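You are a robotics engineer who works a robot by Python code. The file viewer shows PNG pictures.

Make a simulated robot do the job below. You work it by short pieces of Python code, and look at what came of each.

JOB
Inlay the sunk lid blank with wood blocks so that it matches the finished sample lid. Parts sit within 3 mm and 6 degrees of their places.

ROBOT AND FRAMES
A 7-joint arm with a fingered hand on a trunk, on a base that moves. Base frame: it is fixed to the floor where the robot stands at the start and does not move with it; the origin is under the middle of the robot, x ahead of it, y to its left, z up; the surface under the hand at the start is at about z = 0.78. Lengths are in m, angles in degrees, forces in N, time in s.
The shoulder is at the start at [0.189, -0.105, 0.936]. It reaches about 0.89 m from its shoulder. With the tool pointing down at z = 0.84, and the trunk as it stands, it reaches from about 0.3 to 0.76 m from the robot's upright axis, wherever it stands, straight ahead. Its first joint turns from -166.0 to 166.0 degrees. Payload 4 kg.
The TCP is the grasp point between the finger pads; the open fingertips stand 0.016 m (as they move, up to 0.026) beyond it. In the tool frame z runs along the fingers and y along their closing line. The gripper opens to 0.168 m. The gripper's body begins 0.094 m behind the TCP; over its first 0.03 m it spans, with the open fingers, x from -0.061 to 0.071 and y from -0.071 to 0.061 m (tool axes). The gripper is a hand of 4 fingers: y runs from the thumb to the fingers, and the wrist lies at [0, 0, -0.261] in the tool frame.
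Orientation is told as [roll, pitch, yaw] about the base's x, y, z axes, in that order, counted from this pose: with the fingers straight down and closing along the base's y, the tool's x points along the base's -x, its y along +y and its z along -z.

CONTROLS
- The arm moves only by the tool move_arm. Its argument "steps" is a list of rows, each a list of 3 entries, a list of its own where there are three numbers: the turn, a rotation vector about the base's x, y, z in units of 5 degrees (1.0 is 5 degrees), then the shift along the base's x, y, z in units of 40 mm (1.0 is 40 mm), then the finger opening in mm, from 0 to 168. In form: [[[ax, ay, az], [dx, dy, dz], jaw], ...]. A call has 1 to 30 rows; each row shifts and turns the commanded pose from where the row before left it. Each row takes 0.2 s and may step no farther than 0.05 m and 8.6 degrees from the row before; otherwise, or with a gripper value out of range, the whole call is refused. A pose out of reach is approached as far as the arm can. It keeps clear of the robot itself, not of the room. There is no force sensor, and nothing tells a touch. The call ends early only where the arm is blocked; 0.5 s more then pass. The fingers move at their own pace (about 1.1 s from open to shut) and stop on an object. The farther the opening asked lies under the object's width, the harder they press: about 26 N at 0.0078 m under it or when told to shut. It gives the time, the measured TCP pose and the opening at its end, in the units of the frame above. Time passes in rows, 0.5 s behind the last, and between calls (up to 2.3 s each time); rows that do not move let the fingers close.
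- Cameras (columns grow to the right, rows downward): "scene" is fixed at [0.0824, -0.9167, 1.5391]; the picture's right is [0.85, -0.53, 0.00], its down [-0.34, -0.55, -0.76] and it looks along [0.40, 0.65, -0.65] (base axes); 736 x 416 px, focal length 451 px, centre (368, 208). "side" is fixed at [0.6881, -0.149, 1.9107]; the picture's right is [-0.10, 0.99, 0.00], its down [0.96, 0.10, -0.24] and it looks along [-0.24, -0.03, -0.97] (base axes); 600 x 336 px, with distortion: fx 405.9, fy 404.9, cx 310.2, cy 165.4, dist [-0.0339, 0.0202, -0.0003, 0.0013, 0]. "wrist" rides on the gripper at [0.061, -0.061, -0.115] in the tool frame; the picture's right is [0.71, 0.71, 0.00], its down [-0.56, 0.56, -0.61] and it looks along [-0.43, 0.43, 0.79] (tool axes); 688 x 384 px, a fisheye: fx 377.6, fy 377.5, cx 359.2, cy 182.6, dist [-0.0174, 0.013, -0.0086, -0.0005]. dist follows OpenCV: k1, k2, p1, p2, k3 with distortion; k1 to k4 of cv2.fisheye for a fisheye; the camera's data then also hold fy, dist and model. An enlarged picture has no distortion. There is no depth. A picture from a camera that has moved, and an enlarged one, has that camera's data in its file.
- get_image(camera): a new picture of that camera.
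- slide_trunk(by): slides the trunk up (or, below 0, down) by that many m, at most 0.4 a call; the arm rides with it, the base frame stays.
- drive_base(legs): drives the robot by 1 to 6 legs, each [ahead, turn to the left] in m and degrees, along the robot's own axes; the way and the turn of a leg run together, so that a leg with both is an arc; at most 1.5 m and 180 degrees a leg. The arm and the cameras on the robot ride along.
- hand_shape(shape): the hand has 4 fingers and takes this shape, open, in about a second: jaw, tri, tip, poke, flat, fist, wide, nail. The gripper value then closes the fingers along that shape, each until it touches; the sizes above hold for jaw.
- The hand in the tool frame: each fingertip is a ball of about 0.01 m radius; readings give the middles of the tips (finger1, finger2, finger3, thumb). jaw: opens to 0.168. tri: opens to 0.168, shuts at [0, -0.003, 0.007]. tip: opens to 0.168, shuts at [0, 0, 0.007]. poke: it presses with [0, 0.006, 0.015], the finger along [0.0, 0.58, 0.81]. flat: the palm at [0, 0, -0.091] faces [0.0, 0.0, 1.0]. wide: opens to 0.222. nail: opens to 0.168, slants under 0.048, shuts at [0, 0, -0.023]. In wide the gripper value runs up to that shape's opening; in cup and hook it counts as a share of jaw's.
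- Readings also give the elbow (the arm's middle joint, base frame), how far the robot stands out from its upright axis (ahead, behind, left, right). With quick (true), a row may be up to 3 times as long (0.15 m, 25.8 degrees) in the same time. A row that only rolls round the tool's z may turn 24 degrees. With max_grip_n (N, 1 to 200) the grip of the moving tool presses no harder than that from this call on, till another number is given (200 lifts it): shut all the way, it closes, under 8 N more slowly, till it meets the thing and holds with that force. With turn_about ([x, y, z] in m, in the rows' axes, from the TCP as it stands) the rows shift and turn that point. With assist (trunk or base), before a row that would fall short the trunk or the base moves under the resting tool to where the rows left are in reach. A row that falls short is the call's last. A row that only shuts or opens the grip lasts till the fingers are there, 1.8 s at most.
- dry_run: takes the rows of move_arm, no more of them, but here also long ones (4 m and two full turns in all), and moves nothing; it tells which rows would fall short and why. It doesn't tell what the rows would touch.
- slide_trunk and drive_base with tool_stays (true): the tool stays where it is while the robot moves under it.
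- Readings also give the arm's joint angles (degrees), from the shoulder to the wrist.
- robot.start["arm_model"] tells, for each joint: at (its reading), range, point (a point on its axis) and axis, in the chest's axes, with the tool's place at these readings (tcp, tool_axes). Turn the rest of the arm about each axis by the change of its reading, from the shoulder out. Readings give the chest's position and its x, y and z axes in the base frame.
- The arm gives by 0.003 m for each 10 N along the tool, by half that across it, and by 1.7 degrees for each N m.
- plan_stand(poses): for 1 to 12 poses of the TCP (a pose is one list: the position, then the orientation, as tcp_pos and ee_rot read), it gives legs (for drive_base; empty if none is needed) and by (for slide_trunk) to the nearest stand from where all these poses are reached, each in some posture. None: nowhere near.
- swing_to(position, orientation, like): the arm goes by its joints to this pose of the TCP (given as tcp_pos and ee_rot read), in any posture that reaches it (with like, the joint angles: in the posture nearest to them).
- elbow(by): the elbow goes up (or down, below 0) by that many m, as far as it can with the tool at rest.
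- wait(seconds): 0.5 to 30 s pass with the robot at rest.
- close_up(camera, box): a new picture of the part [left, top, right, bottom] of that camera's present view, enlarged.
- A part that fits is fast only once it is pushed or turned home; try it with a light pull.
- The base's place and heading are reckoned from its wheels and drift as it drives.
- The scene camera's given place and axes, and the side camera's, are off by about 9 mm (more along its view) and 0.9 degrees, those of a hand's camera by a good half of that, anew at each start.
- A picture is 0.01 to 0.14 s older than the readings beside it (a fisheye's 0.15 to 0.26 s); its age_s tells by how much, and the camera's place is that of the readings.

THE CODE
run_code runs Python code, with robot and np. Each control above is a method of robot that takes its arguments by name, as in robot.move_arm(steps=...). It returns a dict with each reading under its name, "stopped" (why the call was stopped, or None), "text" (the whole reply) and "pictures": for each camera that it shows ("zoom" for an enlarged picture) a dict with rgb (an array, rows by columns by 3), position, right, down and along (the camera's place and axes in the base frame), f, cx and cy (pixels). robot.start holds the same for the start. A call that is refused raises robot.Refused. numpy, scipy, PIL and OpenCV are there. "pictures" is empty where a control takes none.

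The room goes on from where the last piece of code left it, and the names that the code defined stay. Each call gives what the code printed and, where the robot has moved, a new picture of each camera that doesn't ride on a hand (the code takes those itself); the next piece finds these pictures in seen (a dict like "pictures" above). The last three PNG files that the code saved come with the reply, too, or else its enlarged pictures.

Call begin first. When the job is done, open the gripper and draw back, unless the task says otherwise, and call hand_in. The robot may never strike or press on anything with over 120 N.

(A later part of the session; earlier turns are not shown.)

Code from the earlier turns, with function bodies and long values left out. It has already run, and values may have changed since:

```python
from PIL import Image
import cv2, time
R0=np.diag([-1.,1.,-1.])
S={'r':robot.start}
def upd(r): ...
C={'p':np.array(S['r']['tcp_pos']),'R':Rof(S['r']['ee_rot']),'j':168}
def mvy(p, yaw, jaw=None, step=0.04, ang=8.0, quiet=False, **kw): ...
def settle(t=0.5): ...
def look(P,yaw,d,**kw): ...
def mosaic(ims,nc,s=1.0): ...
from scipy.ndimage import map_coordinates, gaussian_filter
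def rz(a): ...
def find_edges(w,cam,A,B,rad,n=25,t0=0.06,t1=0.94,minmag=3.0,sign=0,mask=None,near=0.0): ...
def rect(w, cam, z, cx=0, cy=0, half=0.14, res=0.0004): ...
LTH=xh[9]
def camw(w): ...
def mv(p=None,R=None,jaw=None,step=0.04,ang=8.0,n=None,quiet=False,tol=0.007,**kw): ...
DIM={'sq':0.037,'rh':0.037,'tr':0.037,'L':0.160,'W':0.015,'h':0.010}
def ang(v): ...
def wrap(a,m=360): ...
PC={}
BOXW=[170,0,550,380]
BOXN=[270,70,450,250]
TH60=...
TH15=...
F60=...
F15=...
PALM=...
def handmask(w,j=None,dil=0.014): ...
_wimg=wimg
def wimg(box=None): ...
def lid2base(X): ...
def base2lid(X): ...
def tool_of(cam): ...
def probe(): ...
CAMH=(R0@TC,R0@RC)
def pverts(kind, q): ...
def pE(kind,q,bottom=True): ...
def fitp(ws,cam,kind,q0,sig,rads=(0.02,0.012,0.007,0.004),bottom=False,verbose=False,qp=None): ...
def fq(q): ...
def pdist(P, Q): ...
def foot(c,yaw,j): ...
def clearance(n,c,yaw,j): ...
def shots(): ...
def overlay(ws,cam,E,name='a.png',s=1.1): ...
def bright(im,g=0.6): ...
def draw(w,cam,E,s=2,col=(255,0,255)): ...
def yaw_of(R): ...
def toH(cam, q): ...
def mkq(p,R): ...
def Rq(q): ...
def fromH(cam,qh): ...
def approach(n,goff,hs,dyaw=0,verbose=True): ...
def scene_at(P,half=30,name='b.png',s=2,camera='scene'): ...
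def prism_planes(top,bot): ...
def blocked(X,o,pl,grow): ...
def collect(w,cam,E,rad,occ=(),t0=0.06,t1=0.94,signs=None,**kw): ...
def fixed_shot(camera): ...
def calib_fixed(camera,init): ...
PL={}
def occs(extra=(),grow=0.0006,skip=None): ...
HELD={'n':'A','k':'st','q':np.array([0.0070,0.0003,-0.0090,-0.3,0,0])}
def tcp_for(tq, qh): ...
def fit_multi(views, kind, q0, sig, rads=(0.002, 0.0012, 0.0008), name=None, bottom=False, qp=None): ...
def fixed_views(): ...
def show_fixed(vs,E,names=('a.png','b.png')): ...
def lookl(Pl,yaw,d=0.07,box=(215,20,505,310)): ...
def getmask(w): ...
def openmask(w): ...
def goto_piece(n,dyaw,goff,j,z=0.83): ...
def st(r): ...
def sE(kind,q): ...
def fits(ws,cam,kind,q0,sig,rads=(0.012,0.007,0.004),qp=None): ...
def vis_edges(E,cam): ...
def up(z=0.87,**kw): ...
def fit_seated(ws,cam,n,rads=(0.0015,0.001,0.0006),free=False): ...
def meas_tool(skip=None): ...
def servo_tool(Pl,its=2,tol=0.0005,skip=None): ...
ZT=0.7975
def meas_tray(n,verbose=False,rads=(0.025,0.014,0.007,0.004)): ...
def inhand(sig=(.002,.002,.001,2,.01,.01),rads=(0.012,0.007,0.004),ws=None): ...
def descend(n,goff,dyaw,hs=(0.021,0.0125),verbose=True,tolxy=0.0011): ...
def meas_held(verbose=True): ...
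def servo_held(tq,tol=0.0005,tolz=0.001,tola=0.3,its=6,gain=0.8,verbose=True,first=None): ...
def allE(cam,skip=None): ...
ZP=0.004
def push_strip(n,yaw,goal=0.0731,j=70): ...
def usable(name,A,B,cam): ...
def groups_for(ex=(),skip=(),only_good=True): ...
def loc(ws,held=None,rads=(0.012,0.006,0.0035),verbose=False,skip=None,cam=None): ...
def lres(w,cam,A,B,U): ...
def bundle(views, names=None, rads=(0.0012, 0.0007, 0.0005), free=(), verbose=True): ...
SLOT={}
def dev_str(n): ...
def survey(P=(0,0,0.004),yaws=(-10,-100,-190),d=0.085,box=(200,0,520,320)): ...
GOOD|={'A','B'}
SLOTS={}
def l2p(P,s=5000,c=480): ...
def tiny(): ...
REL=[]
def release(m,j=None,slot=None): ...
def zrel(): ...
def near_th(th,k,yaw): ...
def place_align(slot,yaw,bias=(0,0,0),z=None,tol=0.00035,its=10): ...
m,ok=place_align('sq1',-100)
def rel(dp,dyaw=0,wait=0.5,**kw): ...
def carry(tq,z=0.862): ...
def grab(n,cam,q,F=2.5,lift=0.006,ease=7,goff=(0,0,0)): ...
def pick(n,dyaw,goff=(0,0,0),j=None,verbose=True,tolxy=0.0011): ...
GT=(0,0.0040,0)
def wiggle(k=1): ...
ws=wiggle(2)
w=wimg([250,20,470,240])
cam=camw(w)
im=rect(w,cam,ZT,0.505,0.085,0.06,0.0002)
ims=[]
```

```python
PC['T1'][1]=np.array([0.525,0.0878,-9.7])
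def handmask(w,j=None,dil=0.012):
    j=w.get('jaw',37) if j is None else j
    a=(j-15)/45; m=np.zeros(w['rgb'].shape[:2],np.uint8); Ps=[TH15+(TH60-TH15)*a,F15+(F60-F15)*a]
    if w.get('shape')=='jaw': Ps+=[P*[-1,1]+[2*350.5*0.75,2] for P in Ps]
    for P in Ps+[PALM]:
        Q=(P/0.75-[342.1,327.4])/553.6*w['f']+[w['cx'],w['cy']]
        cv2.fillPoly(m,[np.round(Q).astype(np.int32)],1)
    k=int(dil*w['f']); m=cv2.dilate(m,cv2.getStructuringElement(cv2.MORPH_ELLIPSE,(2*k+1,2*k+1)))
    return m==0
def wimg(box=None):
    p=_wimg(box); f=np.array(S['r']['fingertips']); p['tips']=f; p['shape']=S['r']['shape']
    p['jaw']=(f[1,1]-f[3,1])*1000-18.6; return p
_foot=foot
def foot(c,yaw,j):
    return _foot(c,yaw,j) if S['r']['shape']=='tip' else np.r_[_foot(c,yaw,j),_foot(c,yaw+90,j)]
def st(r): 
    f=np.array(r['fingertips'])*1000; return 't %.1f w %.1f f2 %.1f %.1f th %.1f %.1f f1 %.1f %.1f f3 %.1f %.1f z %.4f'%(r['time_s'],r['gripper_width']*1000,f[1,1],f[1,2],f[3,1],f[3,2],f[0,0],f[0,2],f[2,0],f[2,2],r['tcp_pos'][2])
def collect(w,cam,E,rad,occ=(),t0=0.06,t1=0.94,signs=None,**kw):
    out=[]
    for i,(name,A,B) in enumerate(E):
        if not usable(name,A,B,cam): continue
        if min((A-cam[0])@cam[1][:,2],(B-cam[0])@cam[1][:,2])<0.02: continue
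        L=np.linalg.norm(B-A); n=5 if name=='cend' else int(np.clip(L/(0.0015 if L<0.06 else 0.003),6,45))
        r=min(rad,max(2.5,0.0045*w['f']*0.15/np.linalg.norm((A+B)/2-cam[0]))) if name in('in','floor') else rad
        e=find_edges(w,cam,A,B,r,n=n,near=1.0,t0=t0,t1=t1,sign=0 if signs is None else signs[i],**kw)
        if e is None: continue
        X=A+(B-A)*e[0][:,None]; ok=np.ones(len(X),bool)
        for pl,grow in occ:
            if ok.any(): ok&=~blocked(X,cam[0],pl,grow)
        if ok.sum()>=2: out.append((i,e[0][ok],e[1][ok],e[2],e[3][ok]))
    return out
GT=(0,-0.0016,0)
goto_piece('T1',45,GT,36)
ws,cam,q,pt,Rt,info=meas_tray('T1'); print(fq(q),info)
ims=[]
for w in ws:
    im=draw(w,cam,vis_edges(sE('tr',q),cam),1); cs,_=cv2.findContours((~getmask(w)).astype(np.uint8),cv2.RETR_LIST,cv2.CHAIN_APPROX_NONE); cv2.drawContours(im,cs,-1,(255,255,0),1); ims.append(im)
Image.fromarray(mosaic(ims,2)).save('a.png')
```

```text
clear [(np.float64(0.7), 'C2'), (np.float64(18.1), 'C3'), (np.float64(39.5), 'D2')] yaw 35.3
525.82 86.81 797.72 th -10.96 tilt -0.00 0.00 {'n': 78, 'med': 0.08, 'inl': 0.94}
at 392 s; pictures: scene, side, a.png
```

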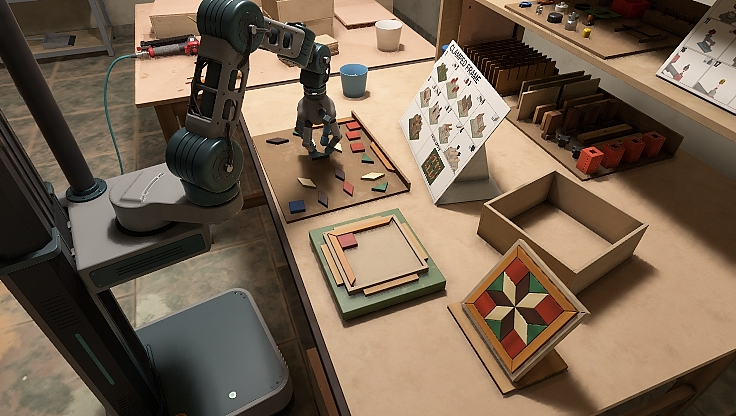

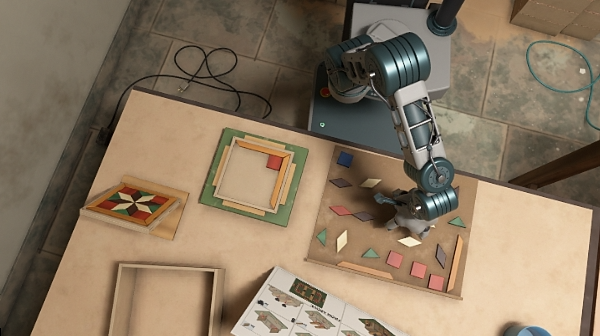

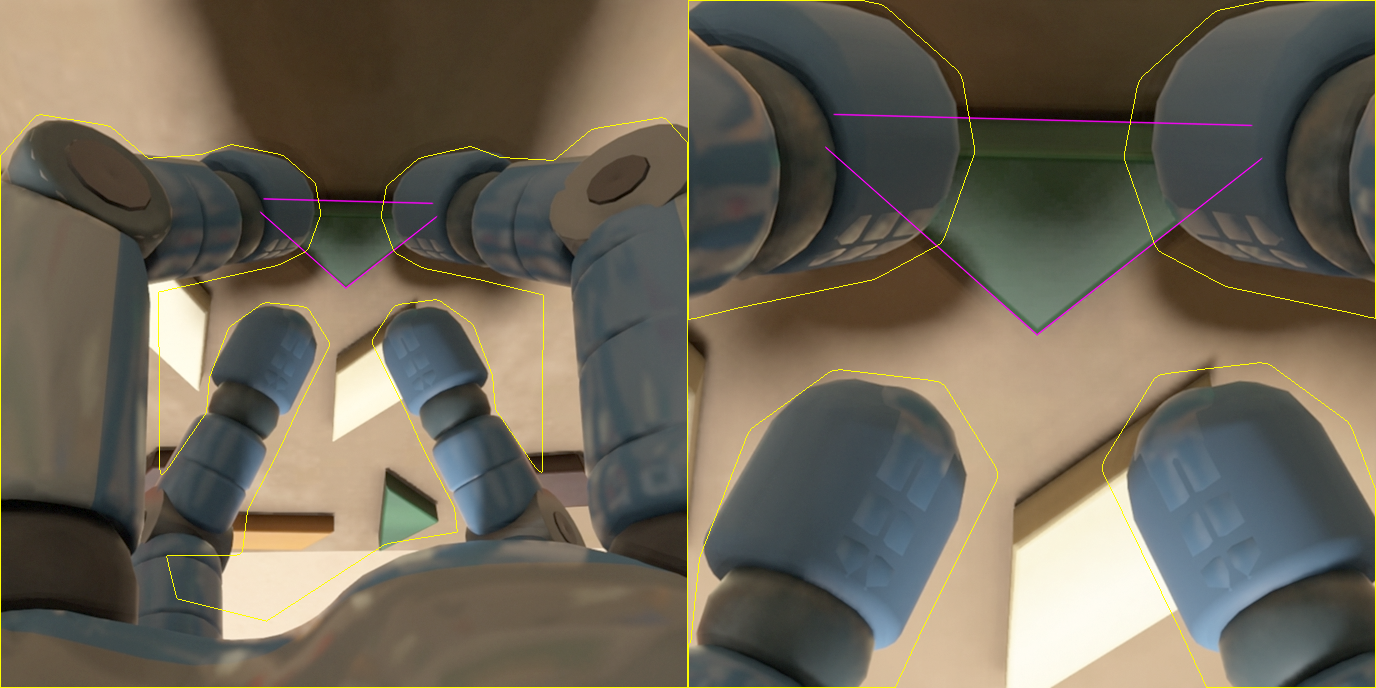

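```python
def grab(n,cam,q,F=2.5,lift=0.006,ease=7,goff=(0,0,0),F2=2):
    qh=toH(cam,q); HELD.clear(); HELD.update(n=n,k=PC[n][0],q=qh)
    r=mv(jaw=0,n=1,quiet=True,max_grip_n=F); print(' shut',st(r))
    r=mv(C['p']+[0,0,0.0002*ease],n=ease,quiet=True)
    r=mv(C['p']+[0,0,0.0012],n=4,quiet=True); print(' ease',st(r))
    r=rel([0,0,lift],step=0.003,max_grip_n=F2); print(' lift',st(r))
    f=np.array(r['fingertips']); g=rz(qh[3])@np.array(goff); HELD['q'][1]=(f[1,1]+f[3,1])/2-g[1]; HELD['q'][2]=-0.0090
    if r['shape']=='jaw': HELD['q'][0]=-(f[0,0]+f[2,0])/2-g[0]
    ws=shots(); best=None
    for da in (0,-3,3):
        q0=HELD['q'].copy(); q0[3]+=da; qh,info=fits(ws,CAMH,HELD['k'],q0,(.002,.002,.001,3,.015,.015),rads=(0.016,0.01,0.006,0.004))
        if best is None or info['n']*info['inl']>best[1]['n']*best[1]['inl']: best=(qh,info)
    qh,info=best; print(' in hand',fq(qh),info); HELD['q']=qh
    overlay(ws,CAMH,vis_edges(sE(HELD['k'],qh),CAMH))
    if info['inl']<0.6 or info['n']<20 or qh[2]<-0.0104: raise RuntimeError('grip doubtful')
    return qh,info
mv(jaw=32,n=1,quiet=True); settle()
ws,cam,q=descend('T1',GT,45)
qh,info=grab('T1',cam,q,goff=GT)
ws=wiggle(2); overlay(ws,CAMH,vis_edges(sE('tr',HELD['q']),CAMH),'b.png')
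```

```text
tool in piece [ 0.12  2.02 32.12] 1.34 z 0.8298 cmderr [ 1.3  1.  -0.2] 71 0.96
 tool in piece [ 0.24 -0.02 21.16] -0.12 z 0.8192 cmderr [0.4 1.5 0.3] 88 0.89
 tool in piece [ 0.23 -0.42 13.18] -0.11 z 0.8107 cmderr [ 0.5 -0.   0.5] 108 0.97
 tool in piece [0.1  0.32 9.04] 0.48 z 0.8065 cmderr [0.5 1.  1.6] 85 0.99
 shut t 398.5 w 23.2 f2 20.9 6.8 th -21.7 7.0 f1 20.0 6.9 f3 -21.8 6.9 z 0.8080
 ease t 401.5 w 24.9 f2 20.3 6.0 th -21.5 6.1 f1 20.3 5.4 f3 -22.4 5.8 z 0.8087
 lift t 402.8 w 22.8 f2 18.6 6.1 th -20.1 6.2 f1 17.9 5.8 f3 -18.4 6.4 z 0.8142
 in hand 1.37 0.35 -9.00 th -47.06 tilt -0.05 -0.29 {'n': 8, 'med': 0.75, 'inl': 0.5}
Traceback (most recent call last):
  File "code53", line 20, in <module>
    qh,info=grab('T1',cam,q,goff=GT)
            ~~~~^^^^^^^^^^^^^^^^^^^^
  File "code53", line 16, in grab
    if info['inl']<0.6 or info['n']<20 or qh[2]<-0.0104: raise RuntimeError('grip doubtful')
                                                         ^^^^^^^^^^^^^^^^^^^^^^^^^^^^^^^^^^^
RuntimeError: grip doubtful
at 403 s; pictures: scene, side, a.png
```

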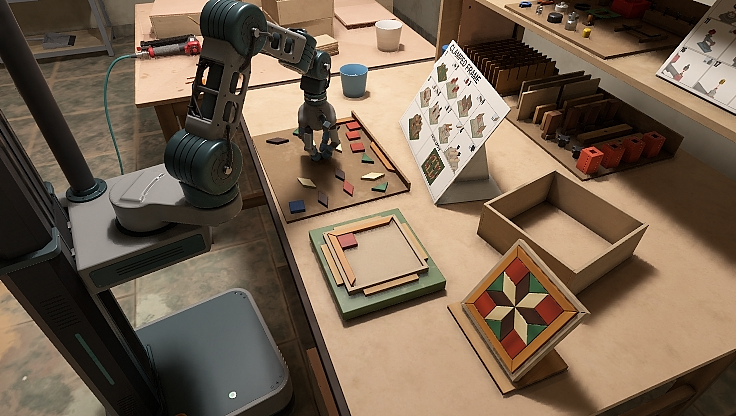

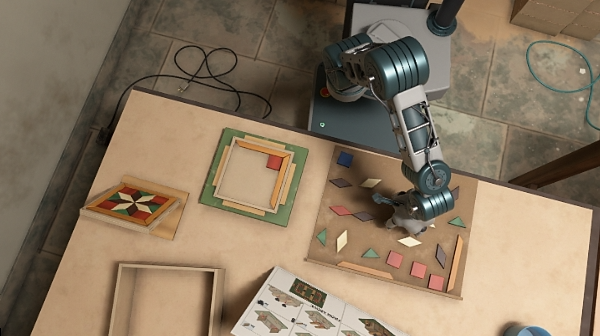

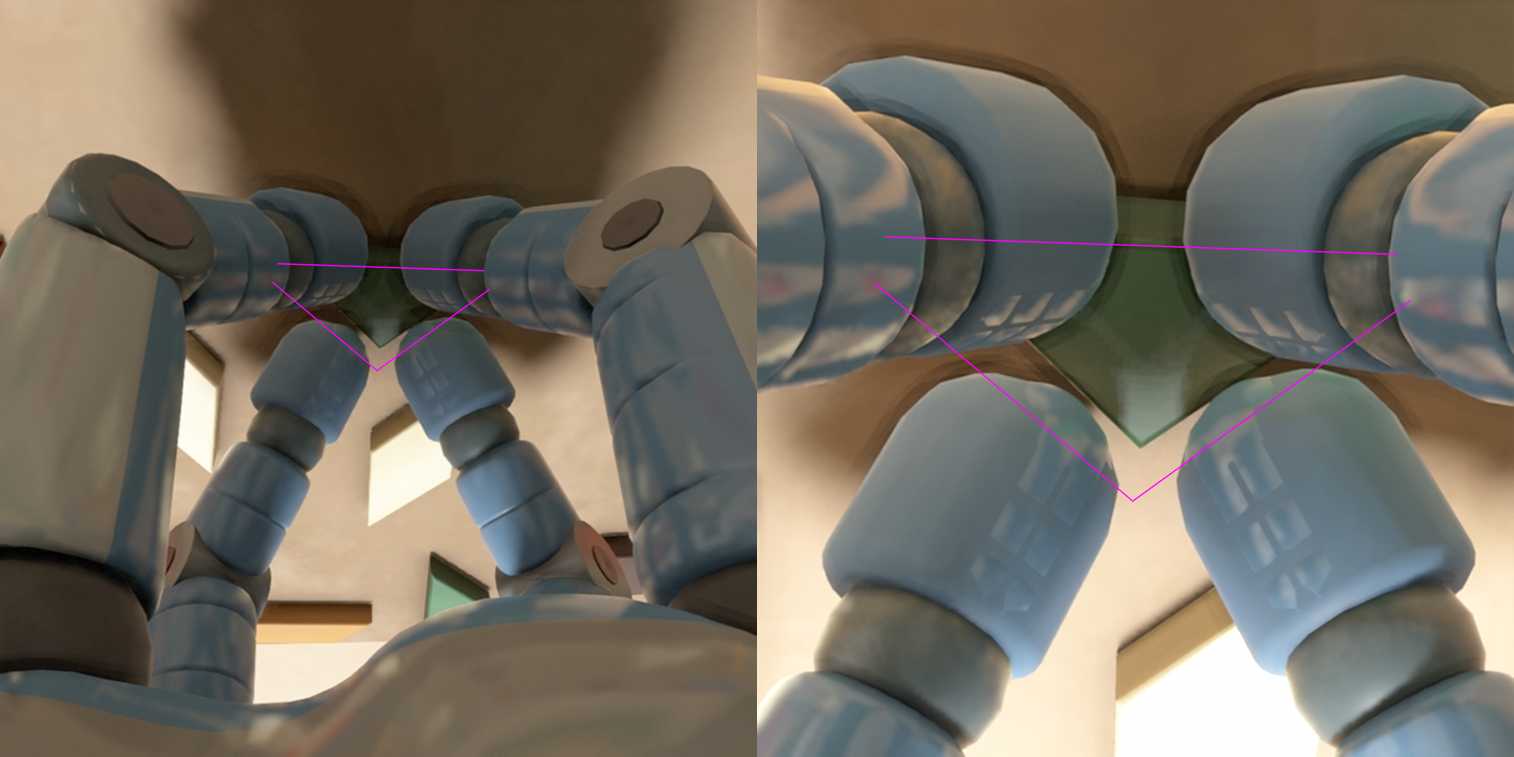

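```python
HELD.clear()
mv(jaw=36,n=1,quiet=True); up(0.85)
r=upd(robot.hand_shape(shape='tip')); C['j']=168
GT=(0,0.0040,0)
p=PC['T1'][1]; c=p[:2]+(rz(p[2])@np.array(GT))[:2]; print(clearance('T1',c,p[2],31))
mvy([c[0],c[1],0.85],p[2],jaw=31,quiet=True); mvy([c[0],c[1],0.83],p[2],quiet=True,step=0.01); settle()
ws,cam,q=descend('T1',GT,0,tolxy=0.0005)
qh=toH(cam,q); ims=[draw(ws[1],CAMH,vis_edges(sE('tr',qh),CAMH),1)]; print(st(S['r']),fq(qh))
def peek(qh):
    w=wimg(BOXN); q1,info=fits([w],CAMH,'tr',qh,(.003,.003,.0005,5,.01,.01),rads=(0.02,0.012,0.006,0.004)); print('  ',st(S['r']),fq(q1),info); ims.append(draw(w,CAMH,vis_edges(sE('tr',q1),CAMH),1)); return q1
mv(jaw=0,n=1,quiet=True,max_grip_n=1); qh=peek(qh)
settle(0.5); qh=peek(qh)
settle(1.0); qh=peek(qh)
Image.fromarray(mosaic(ims,2)).save('a.png')
```

```text
[(np.float64(4.1), 'C2'), (np.float64(34.7), 'C3'), (np.float64(44.7), 'D2')]
 tool in piece [ 0.79  0.92 33.31] 1.55 z 0.8310 cmderr [0.5 0.1 1. ] 108 0.86
 tool in piece [ 0.02 -0.14 21.29] 0.46 z 0.8188 cmderr [ 0.  -0.3  1.1] 126 0.94
 tool in piece [ 0.98  0.58 11.36] 0.26 z 0.8105 cmderr [-0.9 -1.   1.6] 132 0.94
 tool in piece [-0.17 -0.   11.36] 0.2 z 0.8099 cmderr [-0.1 -0.9 -0.1] 134 0.95
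 tool in piece [ 0.76 -0.22  7.74] -0.24 z 0.8071 cmderr [-0.7 -0.7  0.6] 144 0.96
t 414.4 w 32.8 f2 25.7 6.1 th -25.2 6.4 f1 123.9 -12.8 f3 -123.9 -13.4 z 0.8075 -0.73 -3.77 -7.75 th 0.24 tilt 0.12 -0.10
   t 415.6 w 23.9 f2 20.7 7.3 th -22.2 5.7 f1 122.3 -11.6 f3 -120.7 -10.1 z 0.8079 -0.71 -4.93 -8.10 th 0.20 tilt 0.02 0.03 {'n': 55, 'med': 0.02, 'inl': 1.0}
   t 416.1 w 25.5 f2 22.3 5.5 th -21.0 6.2 f1 122.3 -11.6 f3 -122.0 -10.3 z 0.8075 -0.68 -4.75 -7.72 th 0.16 tilt 0.26 -0.09 {'n': 56, 'med': 0.04, 'inl': 0.98}
   t 417.1 w 25.5 f2 22.3 5.5 th -21.0 6.2 f1 122.3 -11.6 f3 -122.0 -10.3 z 0.8075 -0.70 -4.80 -7.68 th 0.16 tilt 0.27 -0.05 {'n': 56, 'med': 0.03, 'inl': 1.0}
at 417 s; pictures: scene, side, a.png
```

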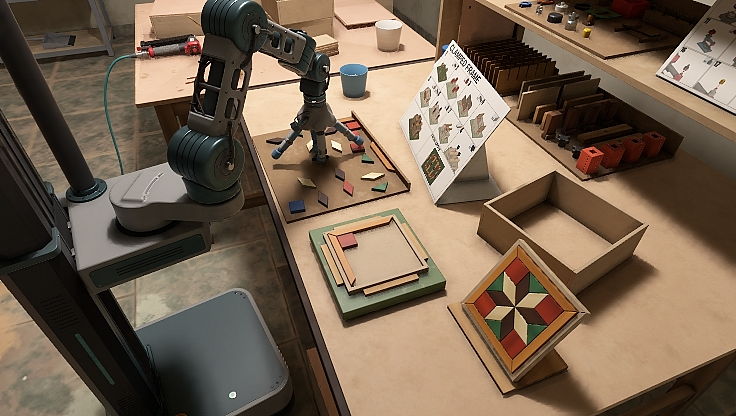

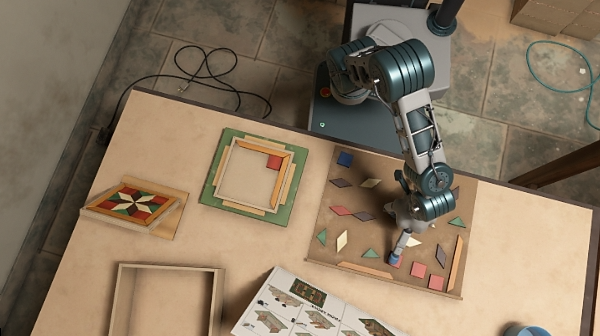

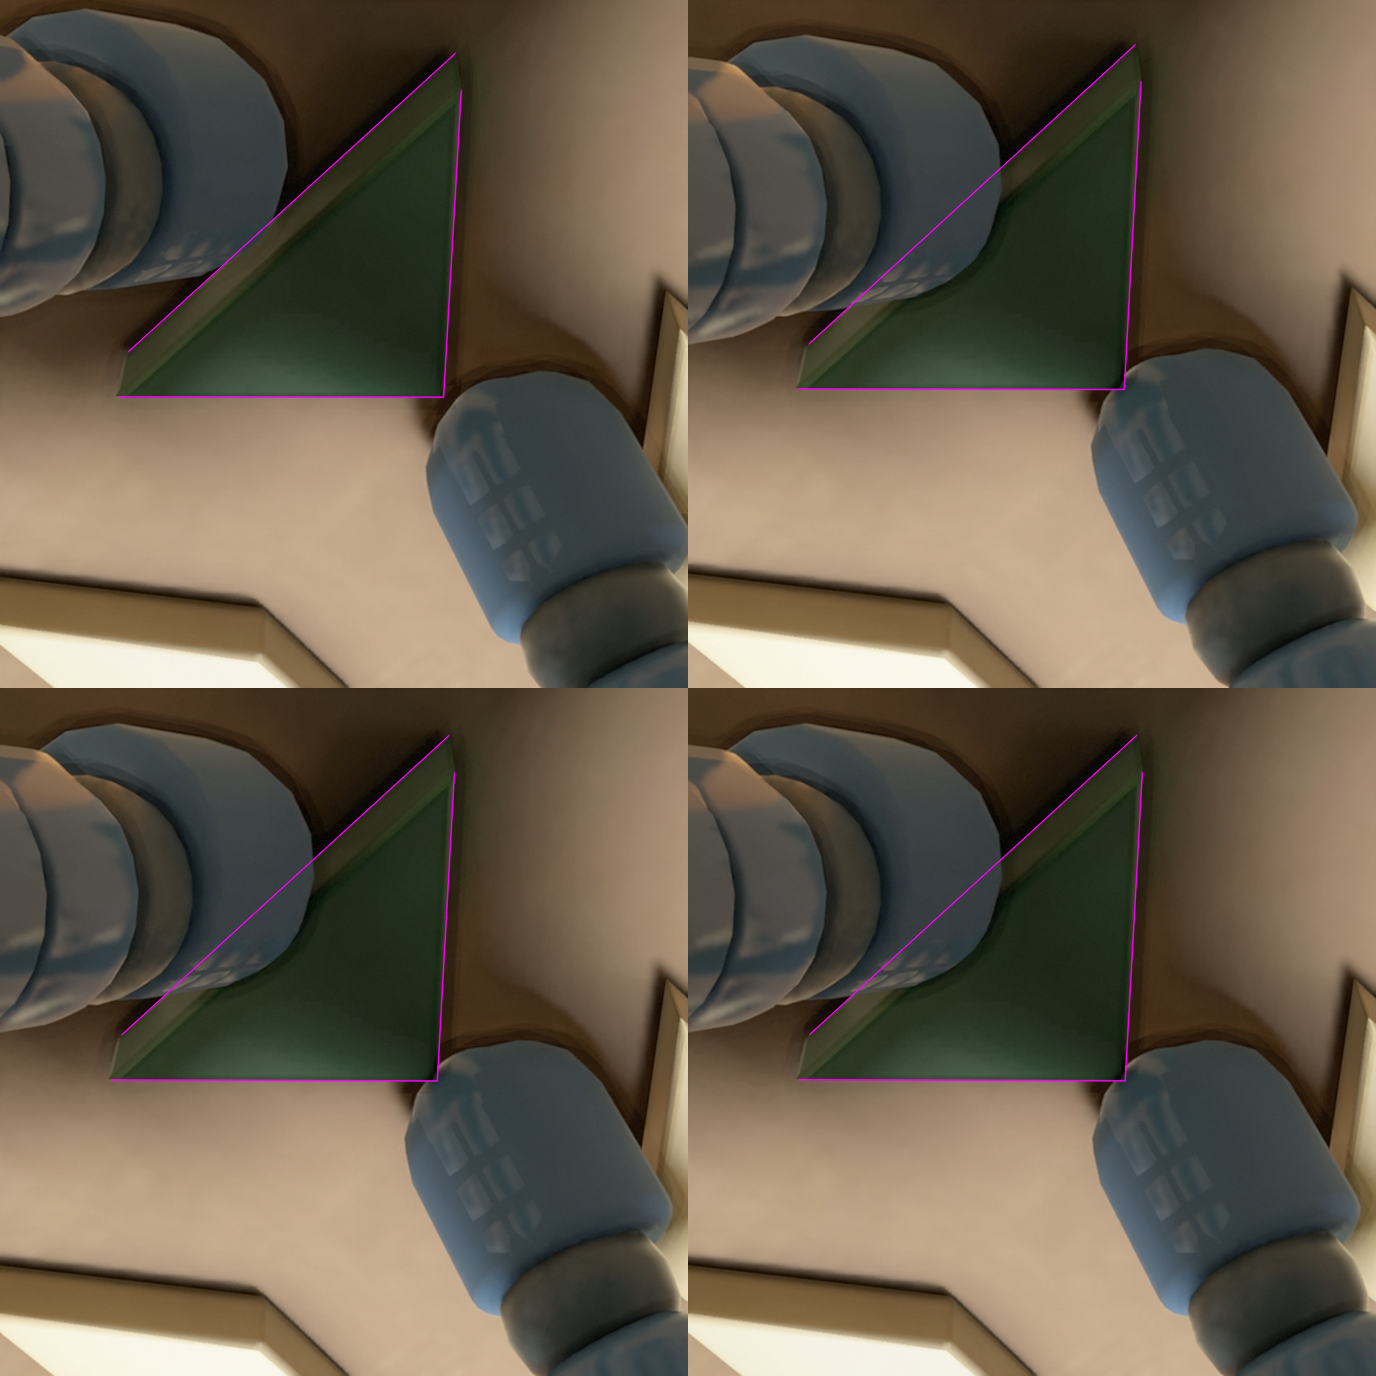

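```python
ims=[]
mv(C['p']+[0,0,0.002],n=6,quiet=True); qh=peek(qh)
rel([0,0,0.005],step=0.002); qh=peek(qh)
for i in range(2):
    rows=([[[0,0,0],[0.1,0,0.02],0]]*3+[[[0,0,0],[-0.1,0,-0.02],0]]*3)*3
    r=upd(robot.move_arm(steps=rows)); qh=peek(qh)
Image.fromarray(mosaic(ims,2)).save('a.png')
```

```text
t 418.4 w 25.5 f2 22.3 5.5 th -21.0 6.2 f1 122.3 -11.6 f3 -122.0 -10.3 z 0.8100 -0.73 -4.89 -7.72 th 0.14 tilt 0.61 0.19 {'n': 55, 'med': 0.05, 'inl': 0.98}
   t 420.0 w 25.5 f2 22.3 5.5 th -21.0 6.2 f1 122.3 -11.6 f3 -122.0 -10.3 z 0.8123 -0.02 -4.55 -8.63 th 0.60 tilt 0.69 1.02 {'n': 55, 'med': 0.09, 'inl': 1.0}
   t 424.0 w 25.5 f2 22.3 5.5 th -21.0 6.2 f1 122.3 -11.6 f3 -122.0 -10.3 z 0.8132 0.03 -4.52 -8.69 th 0.60 tilt 0.60 1.16 {'n': 55, 'med': 0.06, 'inl': 1.0}
   t 427.8 w 24.5 f2 22.3 5.5 th -20.8 6.6 f1 122.3 -11.6 f3 -122.0 -10.3 z 0.8134 0.02 -4.50 -8.77 th 0.55 tilt 0.84 1.52 {'n': 55, 'med': 0.06, 'inl': 0.98}
at 428 s; pictures: scene, side, a.png
```

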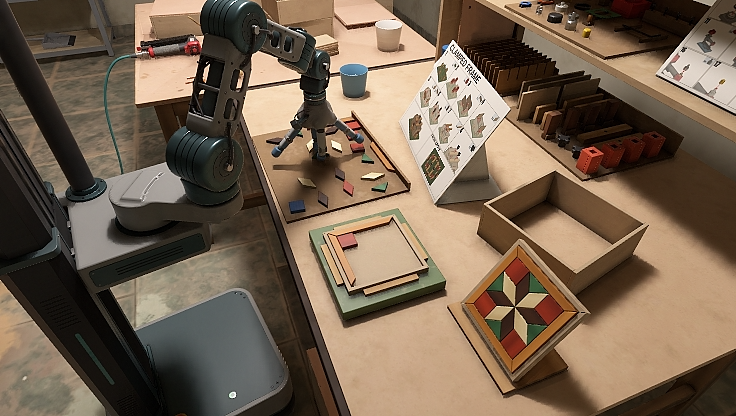

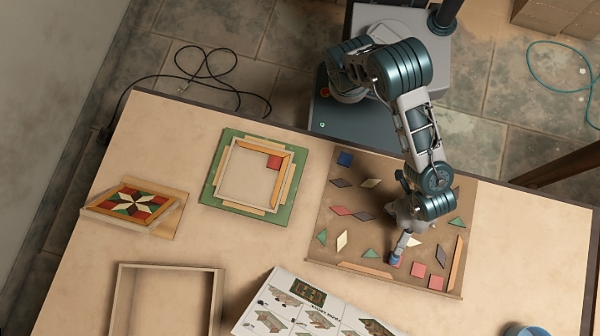

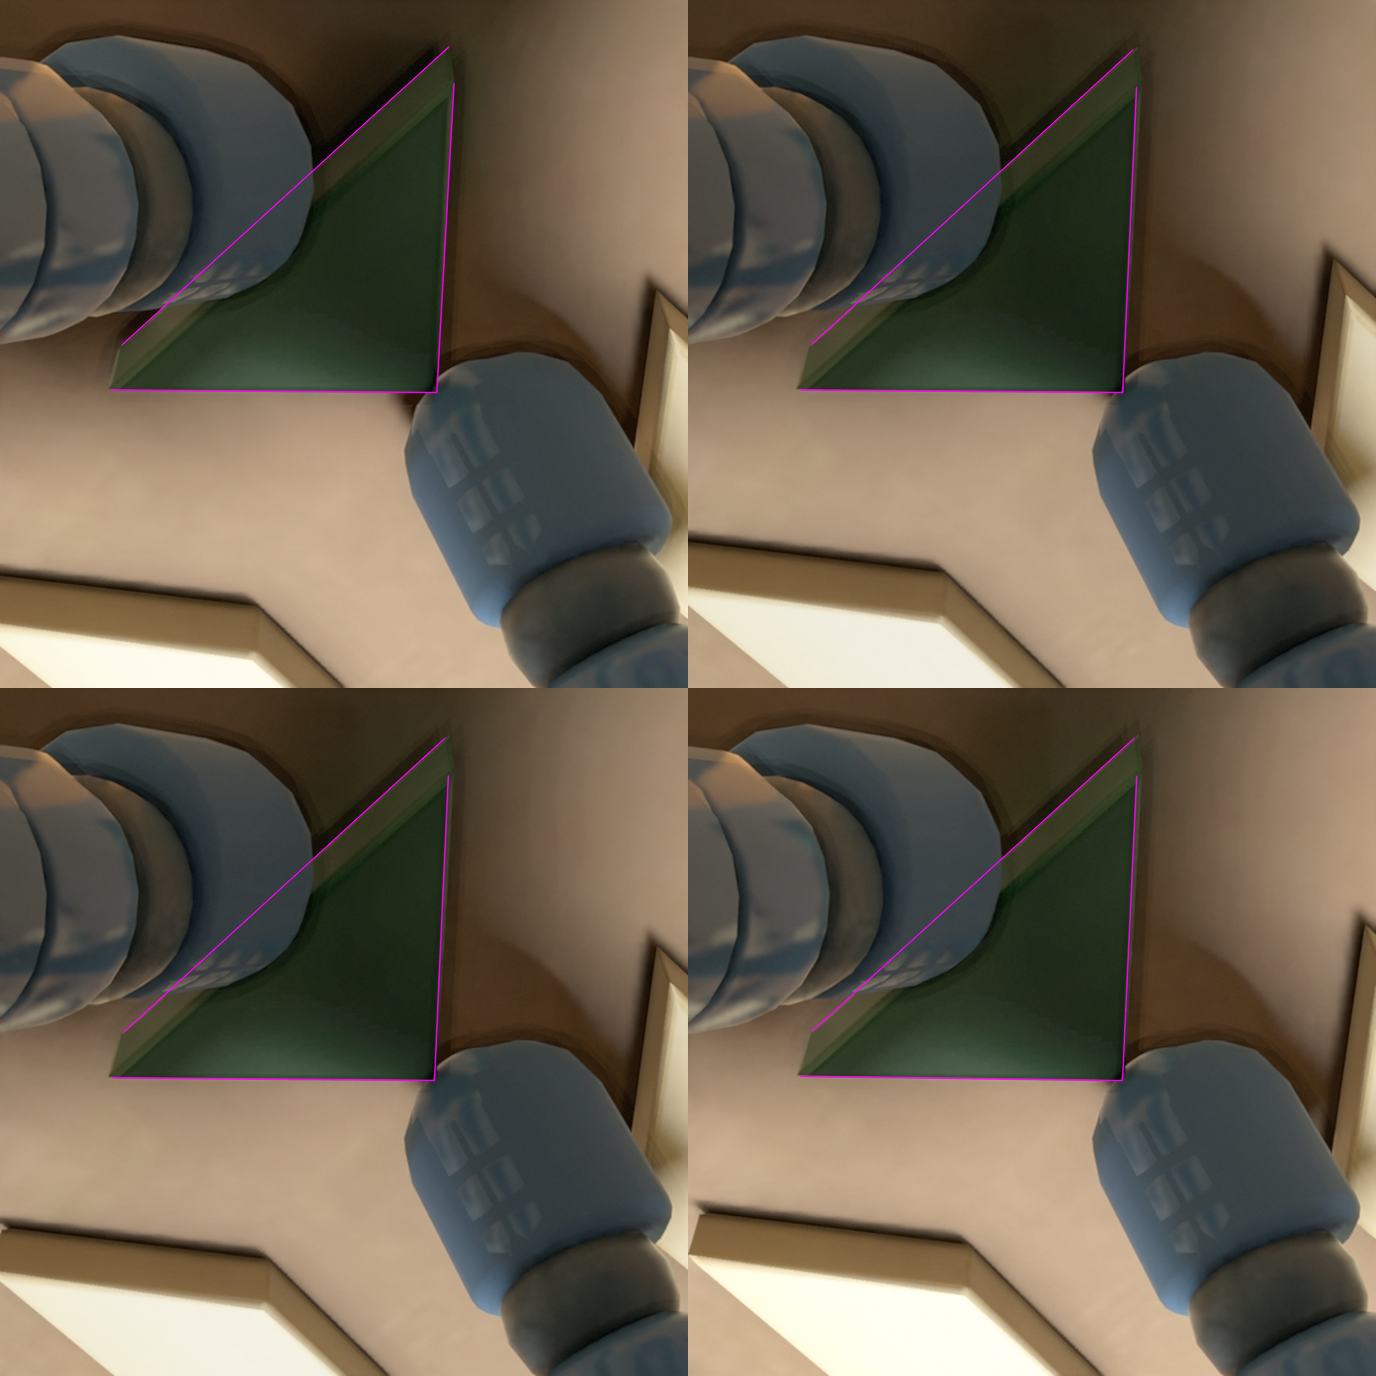

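```python
def prep(w,sig=0.9):
    if 'g' not in w or w.get('gs')!=('c',sig):
        im=np.stack([gaussian_filter(w['rgb'][...,c].astype(np.float32),sig) for c in range(3)],-1)
        s=np.sqrt(im+4)*16; L=s.mean(2); ch=(s-L[...,None])/(L[...,None]+10)*330
        w['g']=(L[...,None]*0.55+ch).astype(np.float32); w['gs']=('c',sig)
    return w['g']
DIM['tr']=0.0368
HELD.update(n='T1',k='tr',q=qh.copy())
ws,qh,info=inhand(sig=(.002,.002,.001,2,.02,.02)); print(fq(qh),info); HELD['q']=qh
m,ok=place_align('tr1',-190,bias=(0,0.4,0))
```

```text
-0.50 -4.61 -8.49 th 0.18 tilt 0.54 0.89 {'n': 110, 'med': 0.2, 'inl': 0.98}
yaw -189.9 t 435.4 w 0.2 f2 10.1 6.7 th -6.7 6.3 f1 124.2 -11.9 f3 -123.5 -12.8 z 0.8619 [58.8, -34.2, 12.7, 113.5, -0.3, 54.0, 75.3]
 lid 0.04 55.28 23.34 th -174.57 tilt -0.47 -0.76 | hand -0.51 -4.60 -8.49 5.1 14 0.64
 lid 1.38 58.28 20.88 th -179.09 tilt -0.40 -0.79 | hand -2.29 -6.17 -8.81 6.3 22 0.73
-3.32 -7.58 -9.04 th 6.95 tilt 0.32 0.92 {'n': 26, 'med': 0.75, 'inl': 0.5} t 439.4 w 0.2 f2 10.1 6.7 th -6.7 6.3 f1 121.9 -10.1 f3 -122.7 -9.7 z 0.8506
Traceback (most recent call last):
  File "code56", line 11, in <module>
    m,ok=place_align('tr1',-190,bias=(0,0.4,0))
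         ~~~~~~~~~~~^^^^^^^^^^^^^^^^^^^^^^^^^^^
  File "code49", line 21, in place_align
    m,ok=servo_held([xy[0],xy[1],z+0.003,th],tol=0.0012,tolz=0.0015,tola=0.6,its=2)
         ~~~~~~~~~~^^^^^^^^^^^^^^^^^^^^^^^^^^^^^^^^^^^^^^^^^^^^^^^^^^^^^^^^^^^^^^^^
  File "code42", line 15, in servo_held
    ws,cam,q=first if (i==0 and first) else meas_held(verbose); e=tq[:3]-q[:3]; ea=wrap(tq[3]-q[3])
                                            ~~~~~~~~~^^^^^^^^^
  File "code42", line 5, in meas_held
    overlay(ws,CAMH,vis_edges(sE(k,qh),CAMH)); print(fq(qh),info,st(S['r'])); raise RuntimeError('hold doubtful')
                                                                              ^^^^^^^^^^^^^^^^^^^^^^^^^^^^^^^^^^^
RuntimeError: hold doubtful
at 439 s; pictures: scene, side, a.png
```

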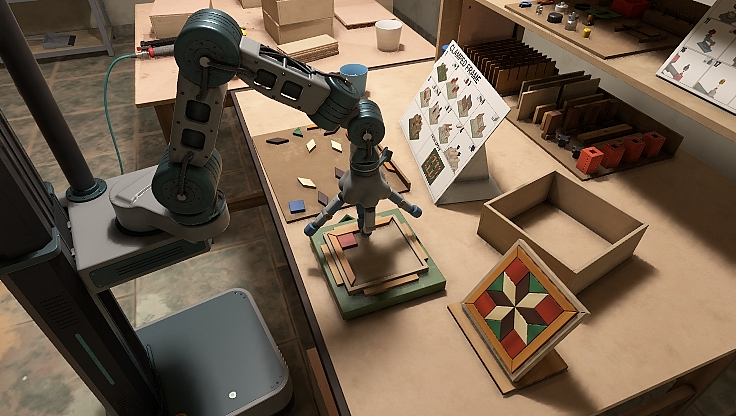

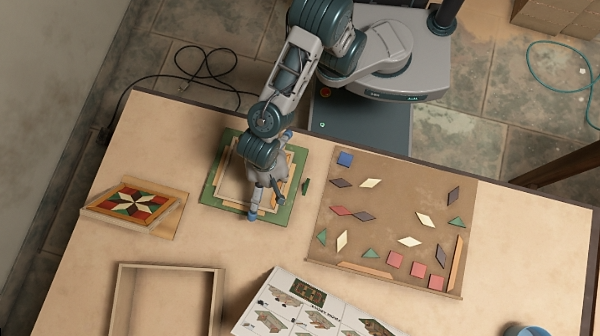

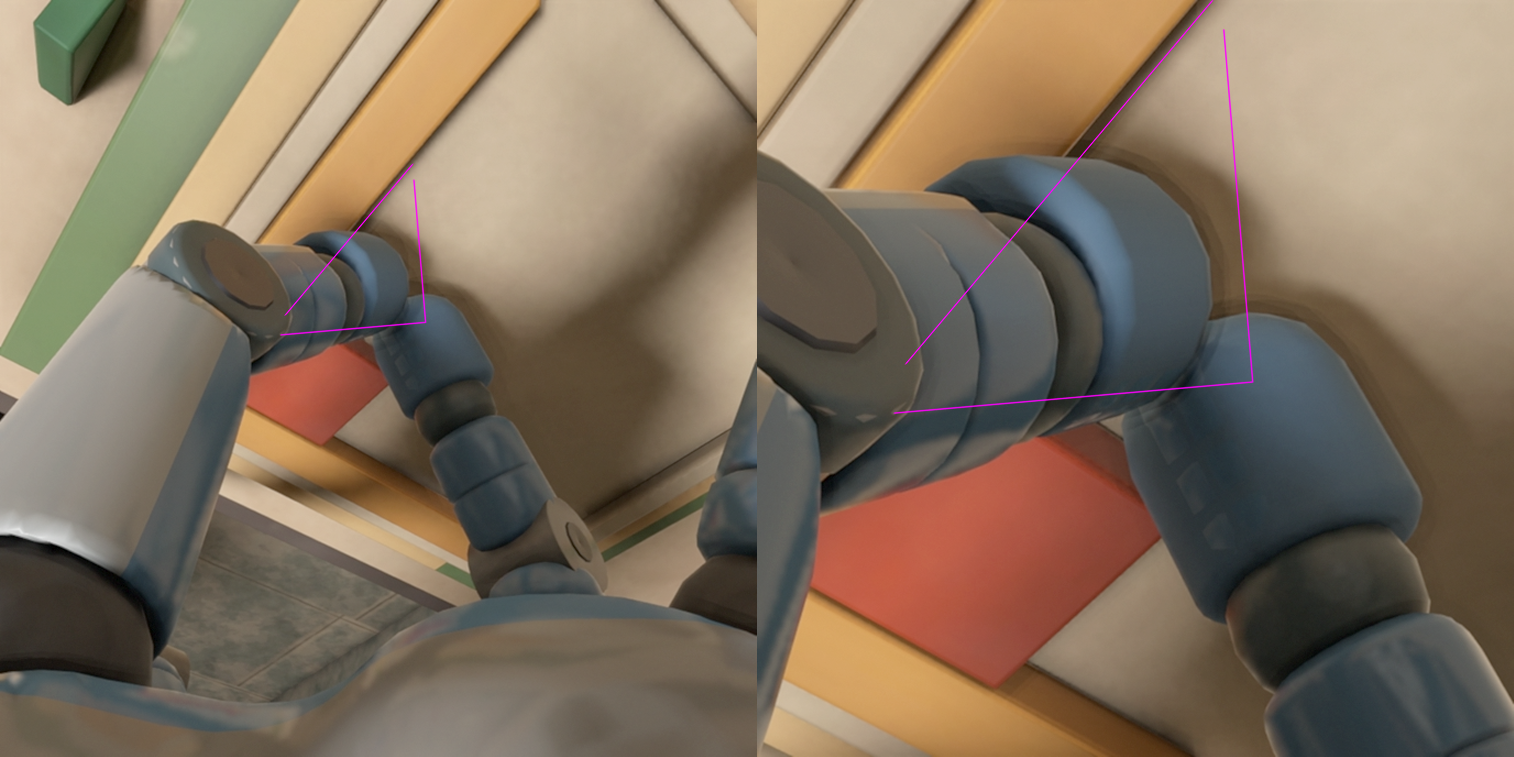

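```python
HELD.clear()
mv(jaw=40,n=1,quiet=True); up(0.88)
TV=[]
for yaw in (-190,-100,-10):
    look([0.455,-0.172,0.79],yaw,0.10,jaw=168,quiet=True); w=wimg([270,90,450,270]); TV.append(w)
z=scene_at([0.455,-0.172,0.79],20,None)
Image.fromarray(mosaic([bright(w['rgb'],0.75) for w in TV]+[z['rgb'][:,24:712]],2)).save('a.png')
```

```text
at 450 s; pictures: scene, side, a.png
```

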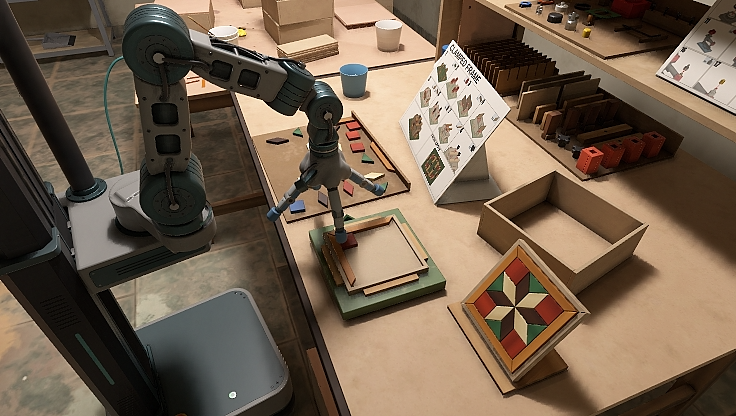

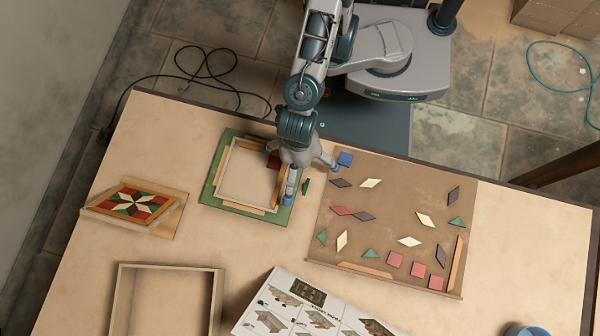

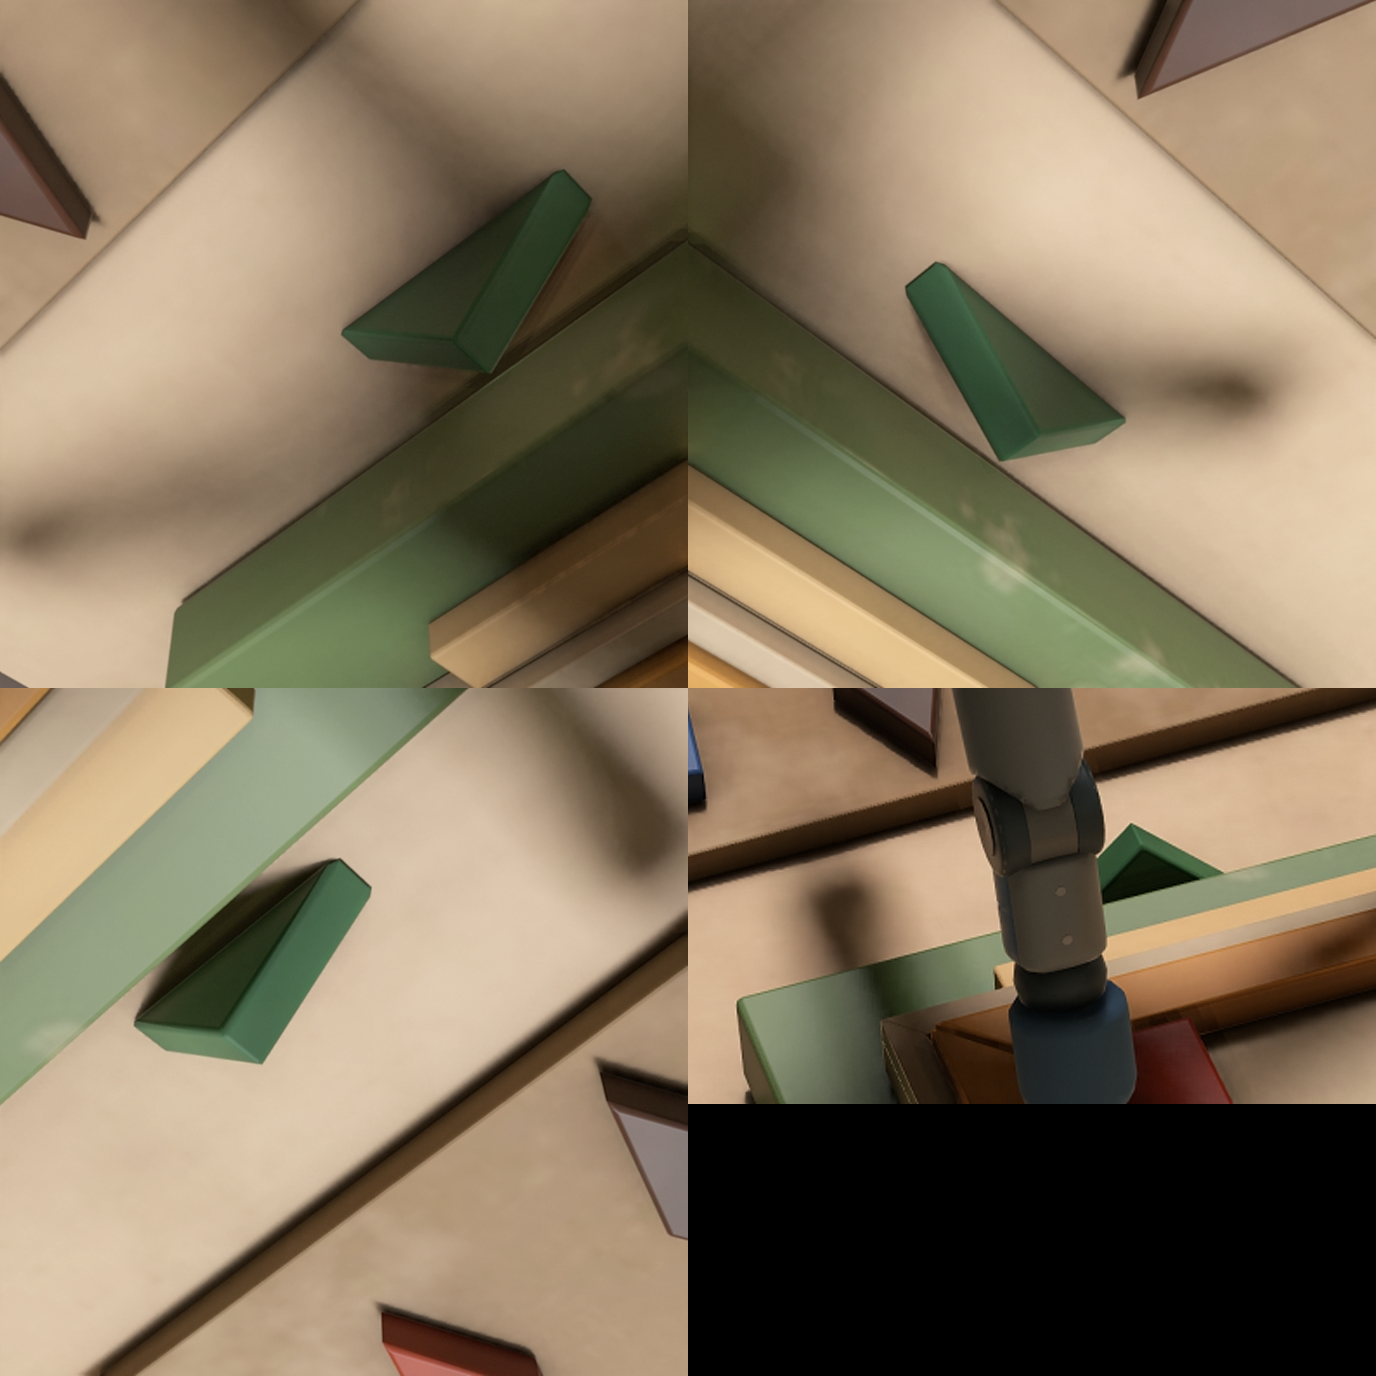

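```python
pts={'apexP':[(457,339),(1036-688,436),(262,1063-688)],'apexM':[(490,373),(1001-688,460),(222,1029-688)]}
def camray(w,uv):
    c=camw(w); d=c[1]@np.array([(uv[0]-w['cx'])/w['f'],(uv[1]-w['cy'])/w['f'],1]); return c[0],d/np.linalg.norm(d)
def triw(obs):
    A=np.zeros((3,3));b=np.zeros(3); rs=[camray(*o) for o in obs]
    for o,d in rs: M=np.eye(3)-np.outer(d,d);A+=M;b+=M@o
    X=np.linalg.solve(A,b); return X,[round(float(np.linalg.norm(np.cross(X-o,d)))*1000,2) for o,d in rs]
XP=triw(list(zip(TV,pts['apexP']))); XM=triw(list(zip(TV,pts['apexM']))); print(XP,XM)
E1=triw([(TV[0],(562,169)),(TV[1],(1126-688,421))]); E2=triw([(TV[0],(341,333)),(TV[1],(938-688,262)),(TV[2],(371,889-688))]); print(E1,E2)
AP=(XP[0]+XM[0])/2; thT=ang((E1[0]-E2[0])[:2]); print(AP,thT,np.linalg.norm(E1[0]-E2[0]),base2lid(AP))
ims=[]
for yaw in (-10,-190):
    look(AP-[0,0,0.008],yaw,0.055,jaw=168,quiet=True); w=wimg([310,135,410,235]); ims.append(bright(w['rgb'],0.55))
Image.fromarray(mosaic(ims,2)).save('a.png')
```

```text
(array([ 0.46548961, -0.18486691,  0.80469746]), [0.55, 0.65, 0.74]) (array([ 0.46349419, -0.19372425,  0.80453045]), [0.19, 0.46, 0.6])
(array([ 0.49120366, -0.1902636 ,  0.77906436]), [0.18, 0.18]) (array([ 0.43992165, -0.17979252,  0.77897884]), [0.18, 0.42, 0.42])
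[ 0.4644919  -0.18929558  0.80461395] -11.54036674940165 0.052340195322953975 [-0.01162087  0.14514184 -0.01691486]
at 457 s; pictures: scene, side, a.png
```

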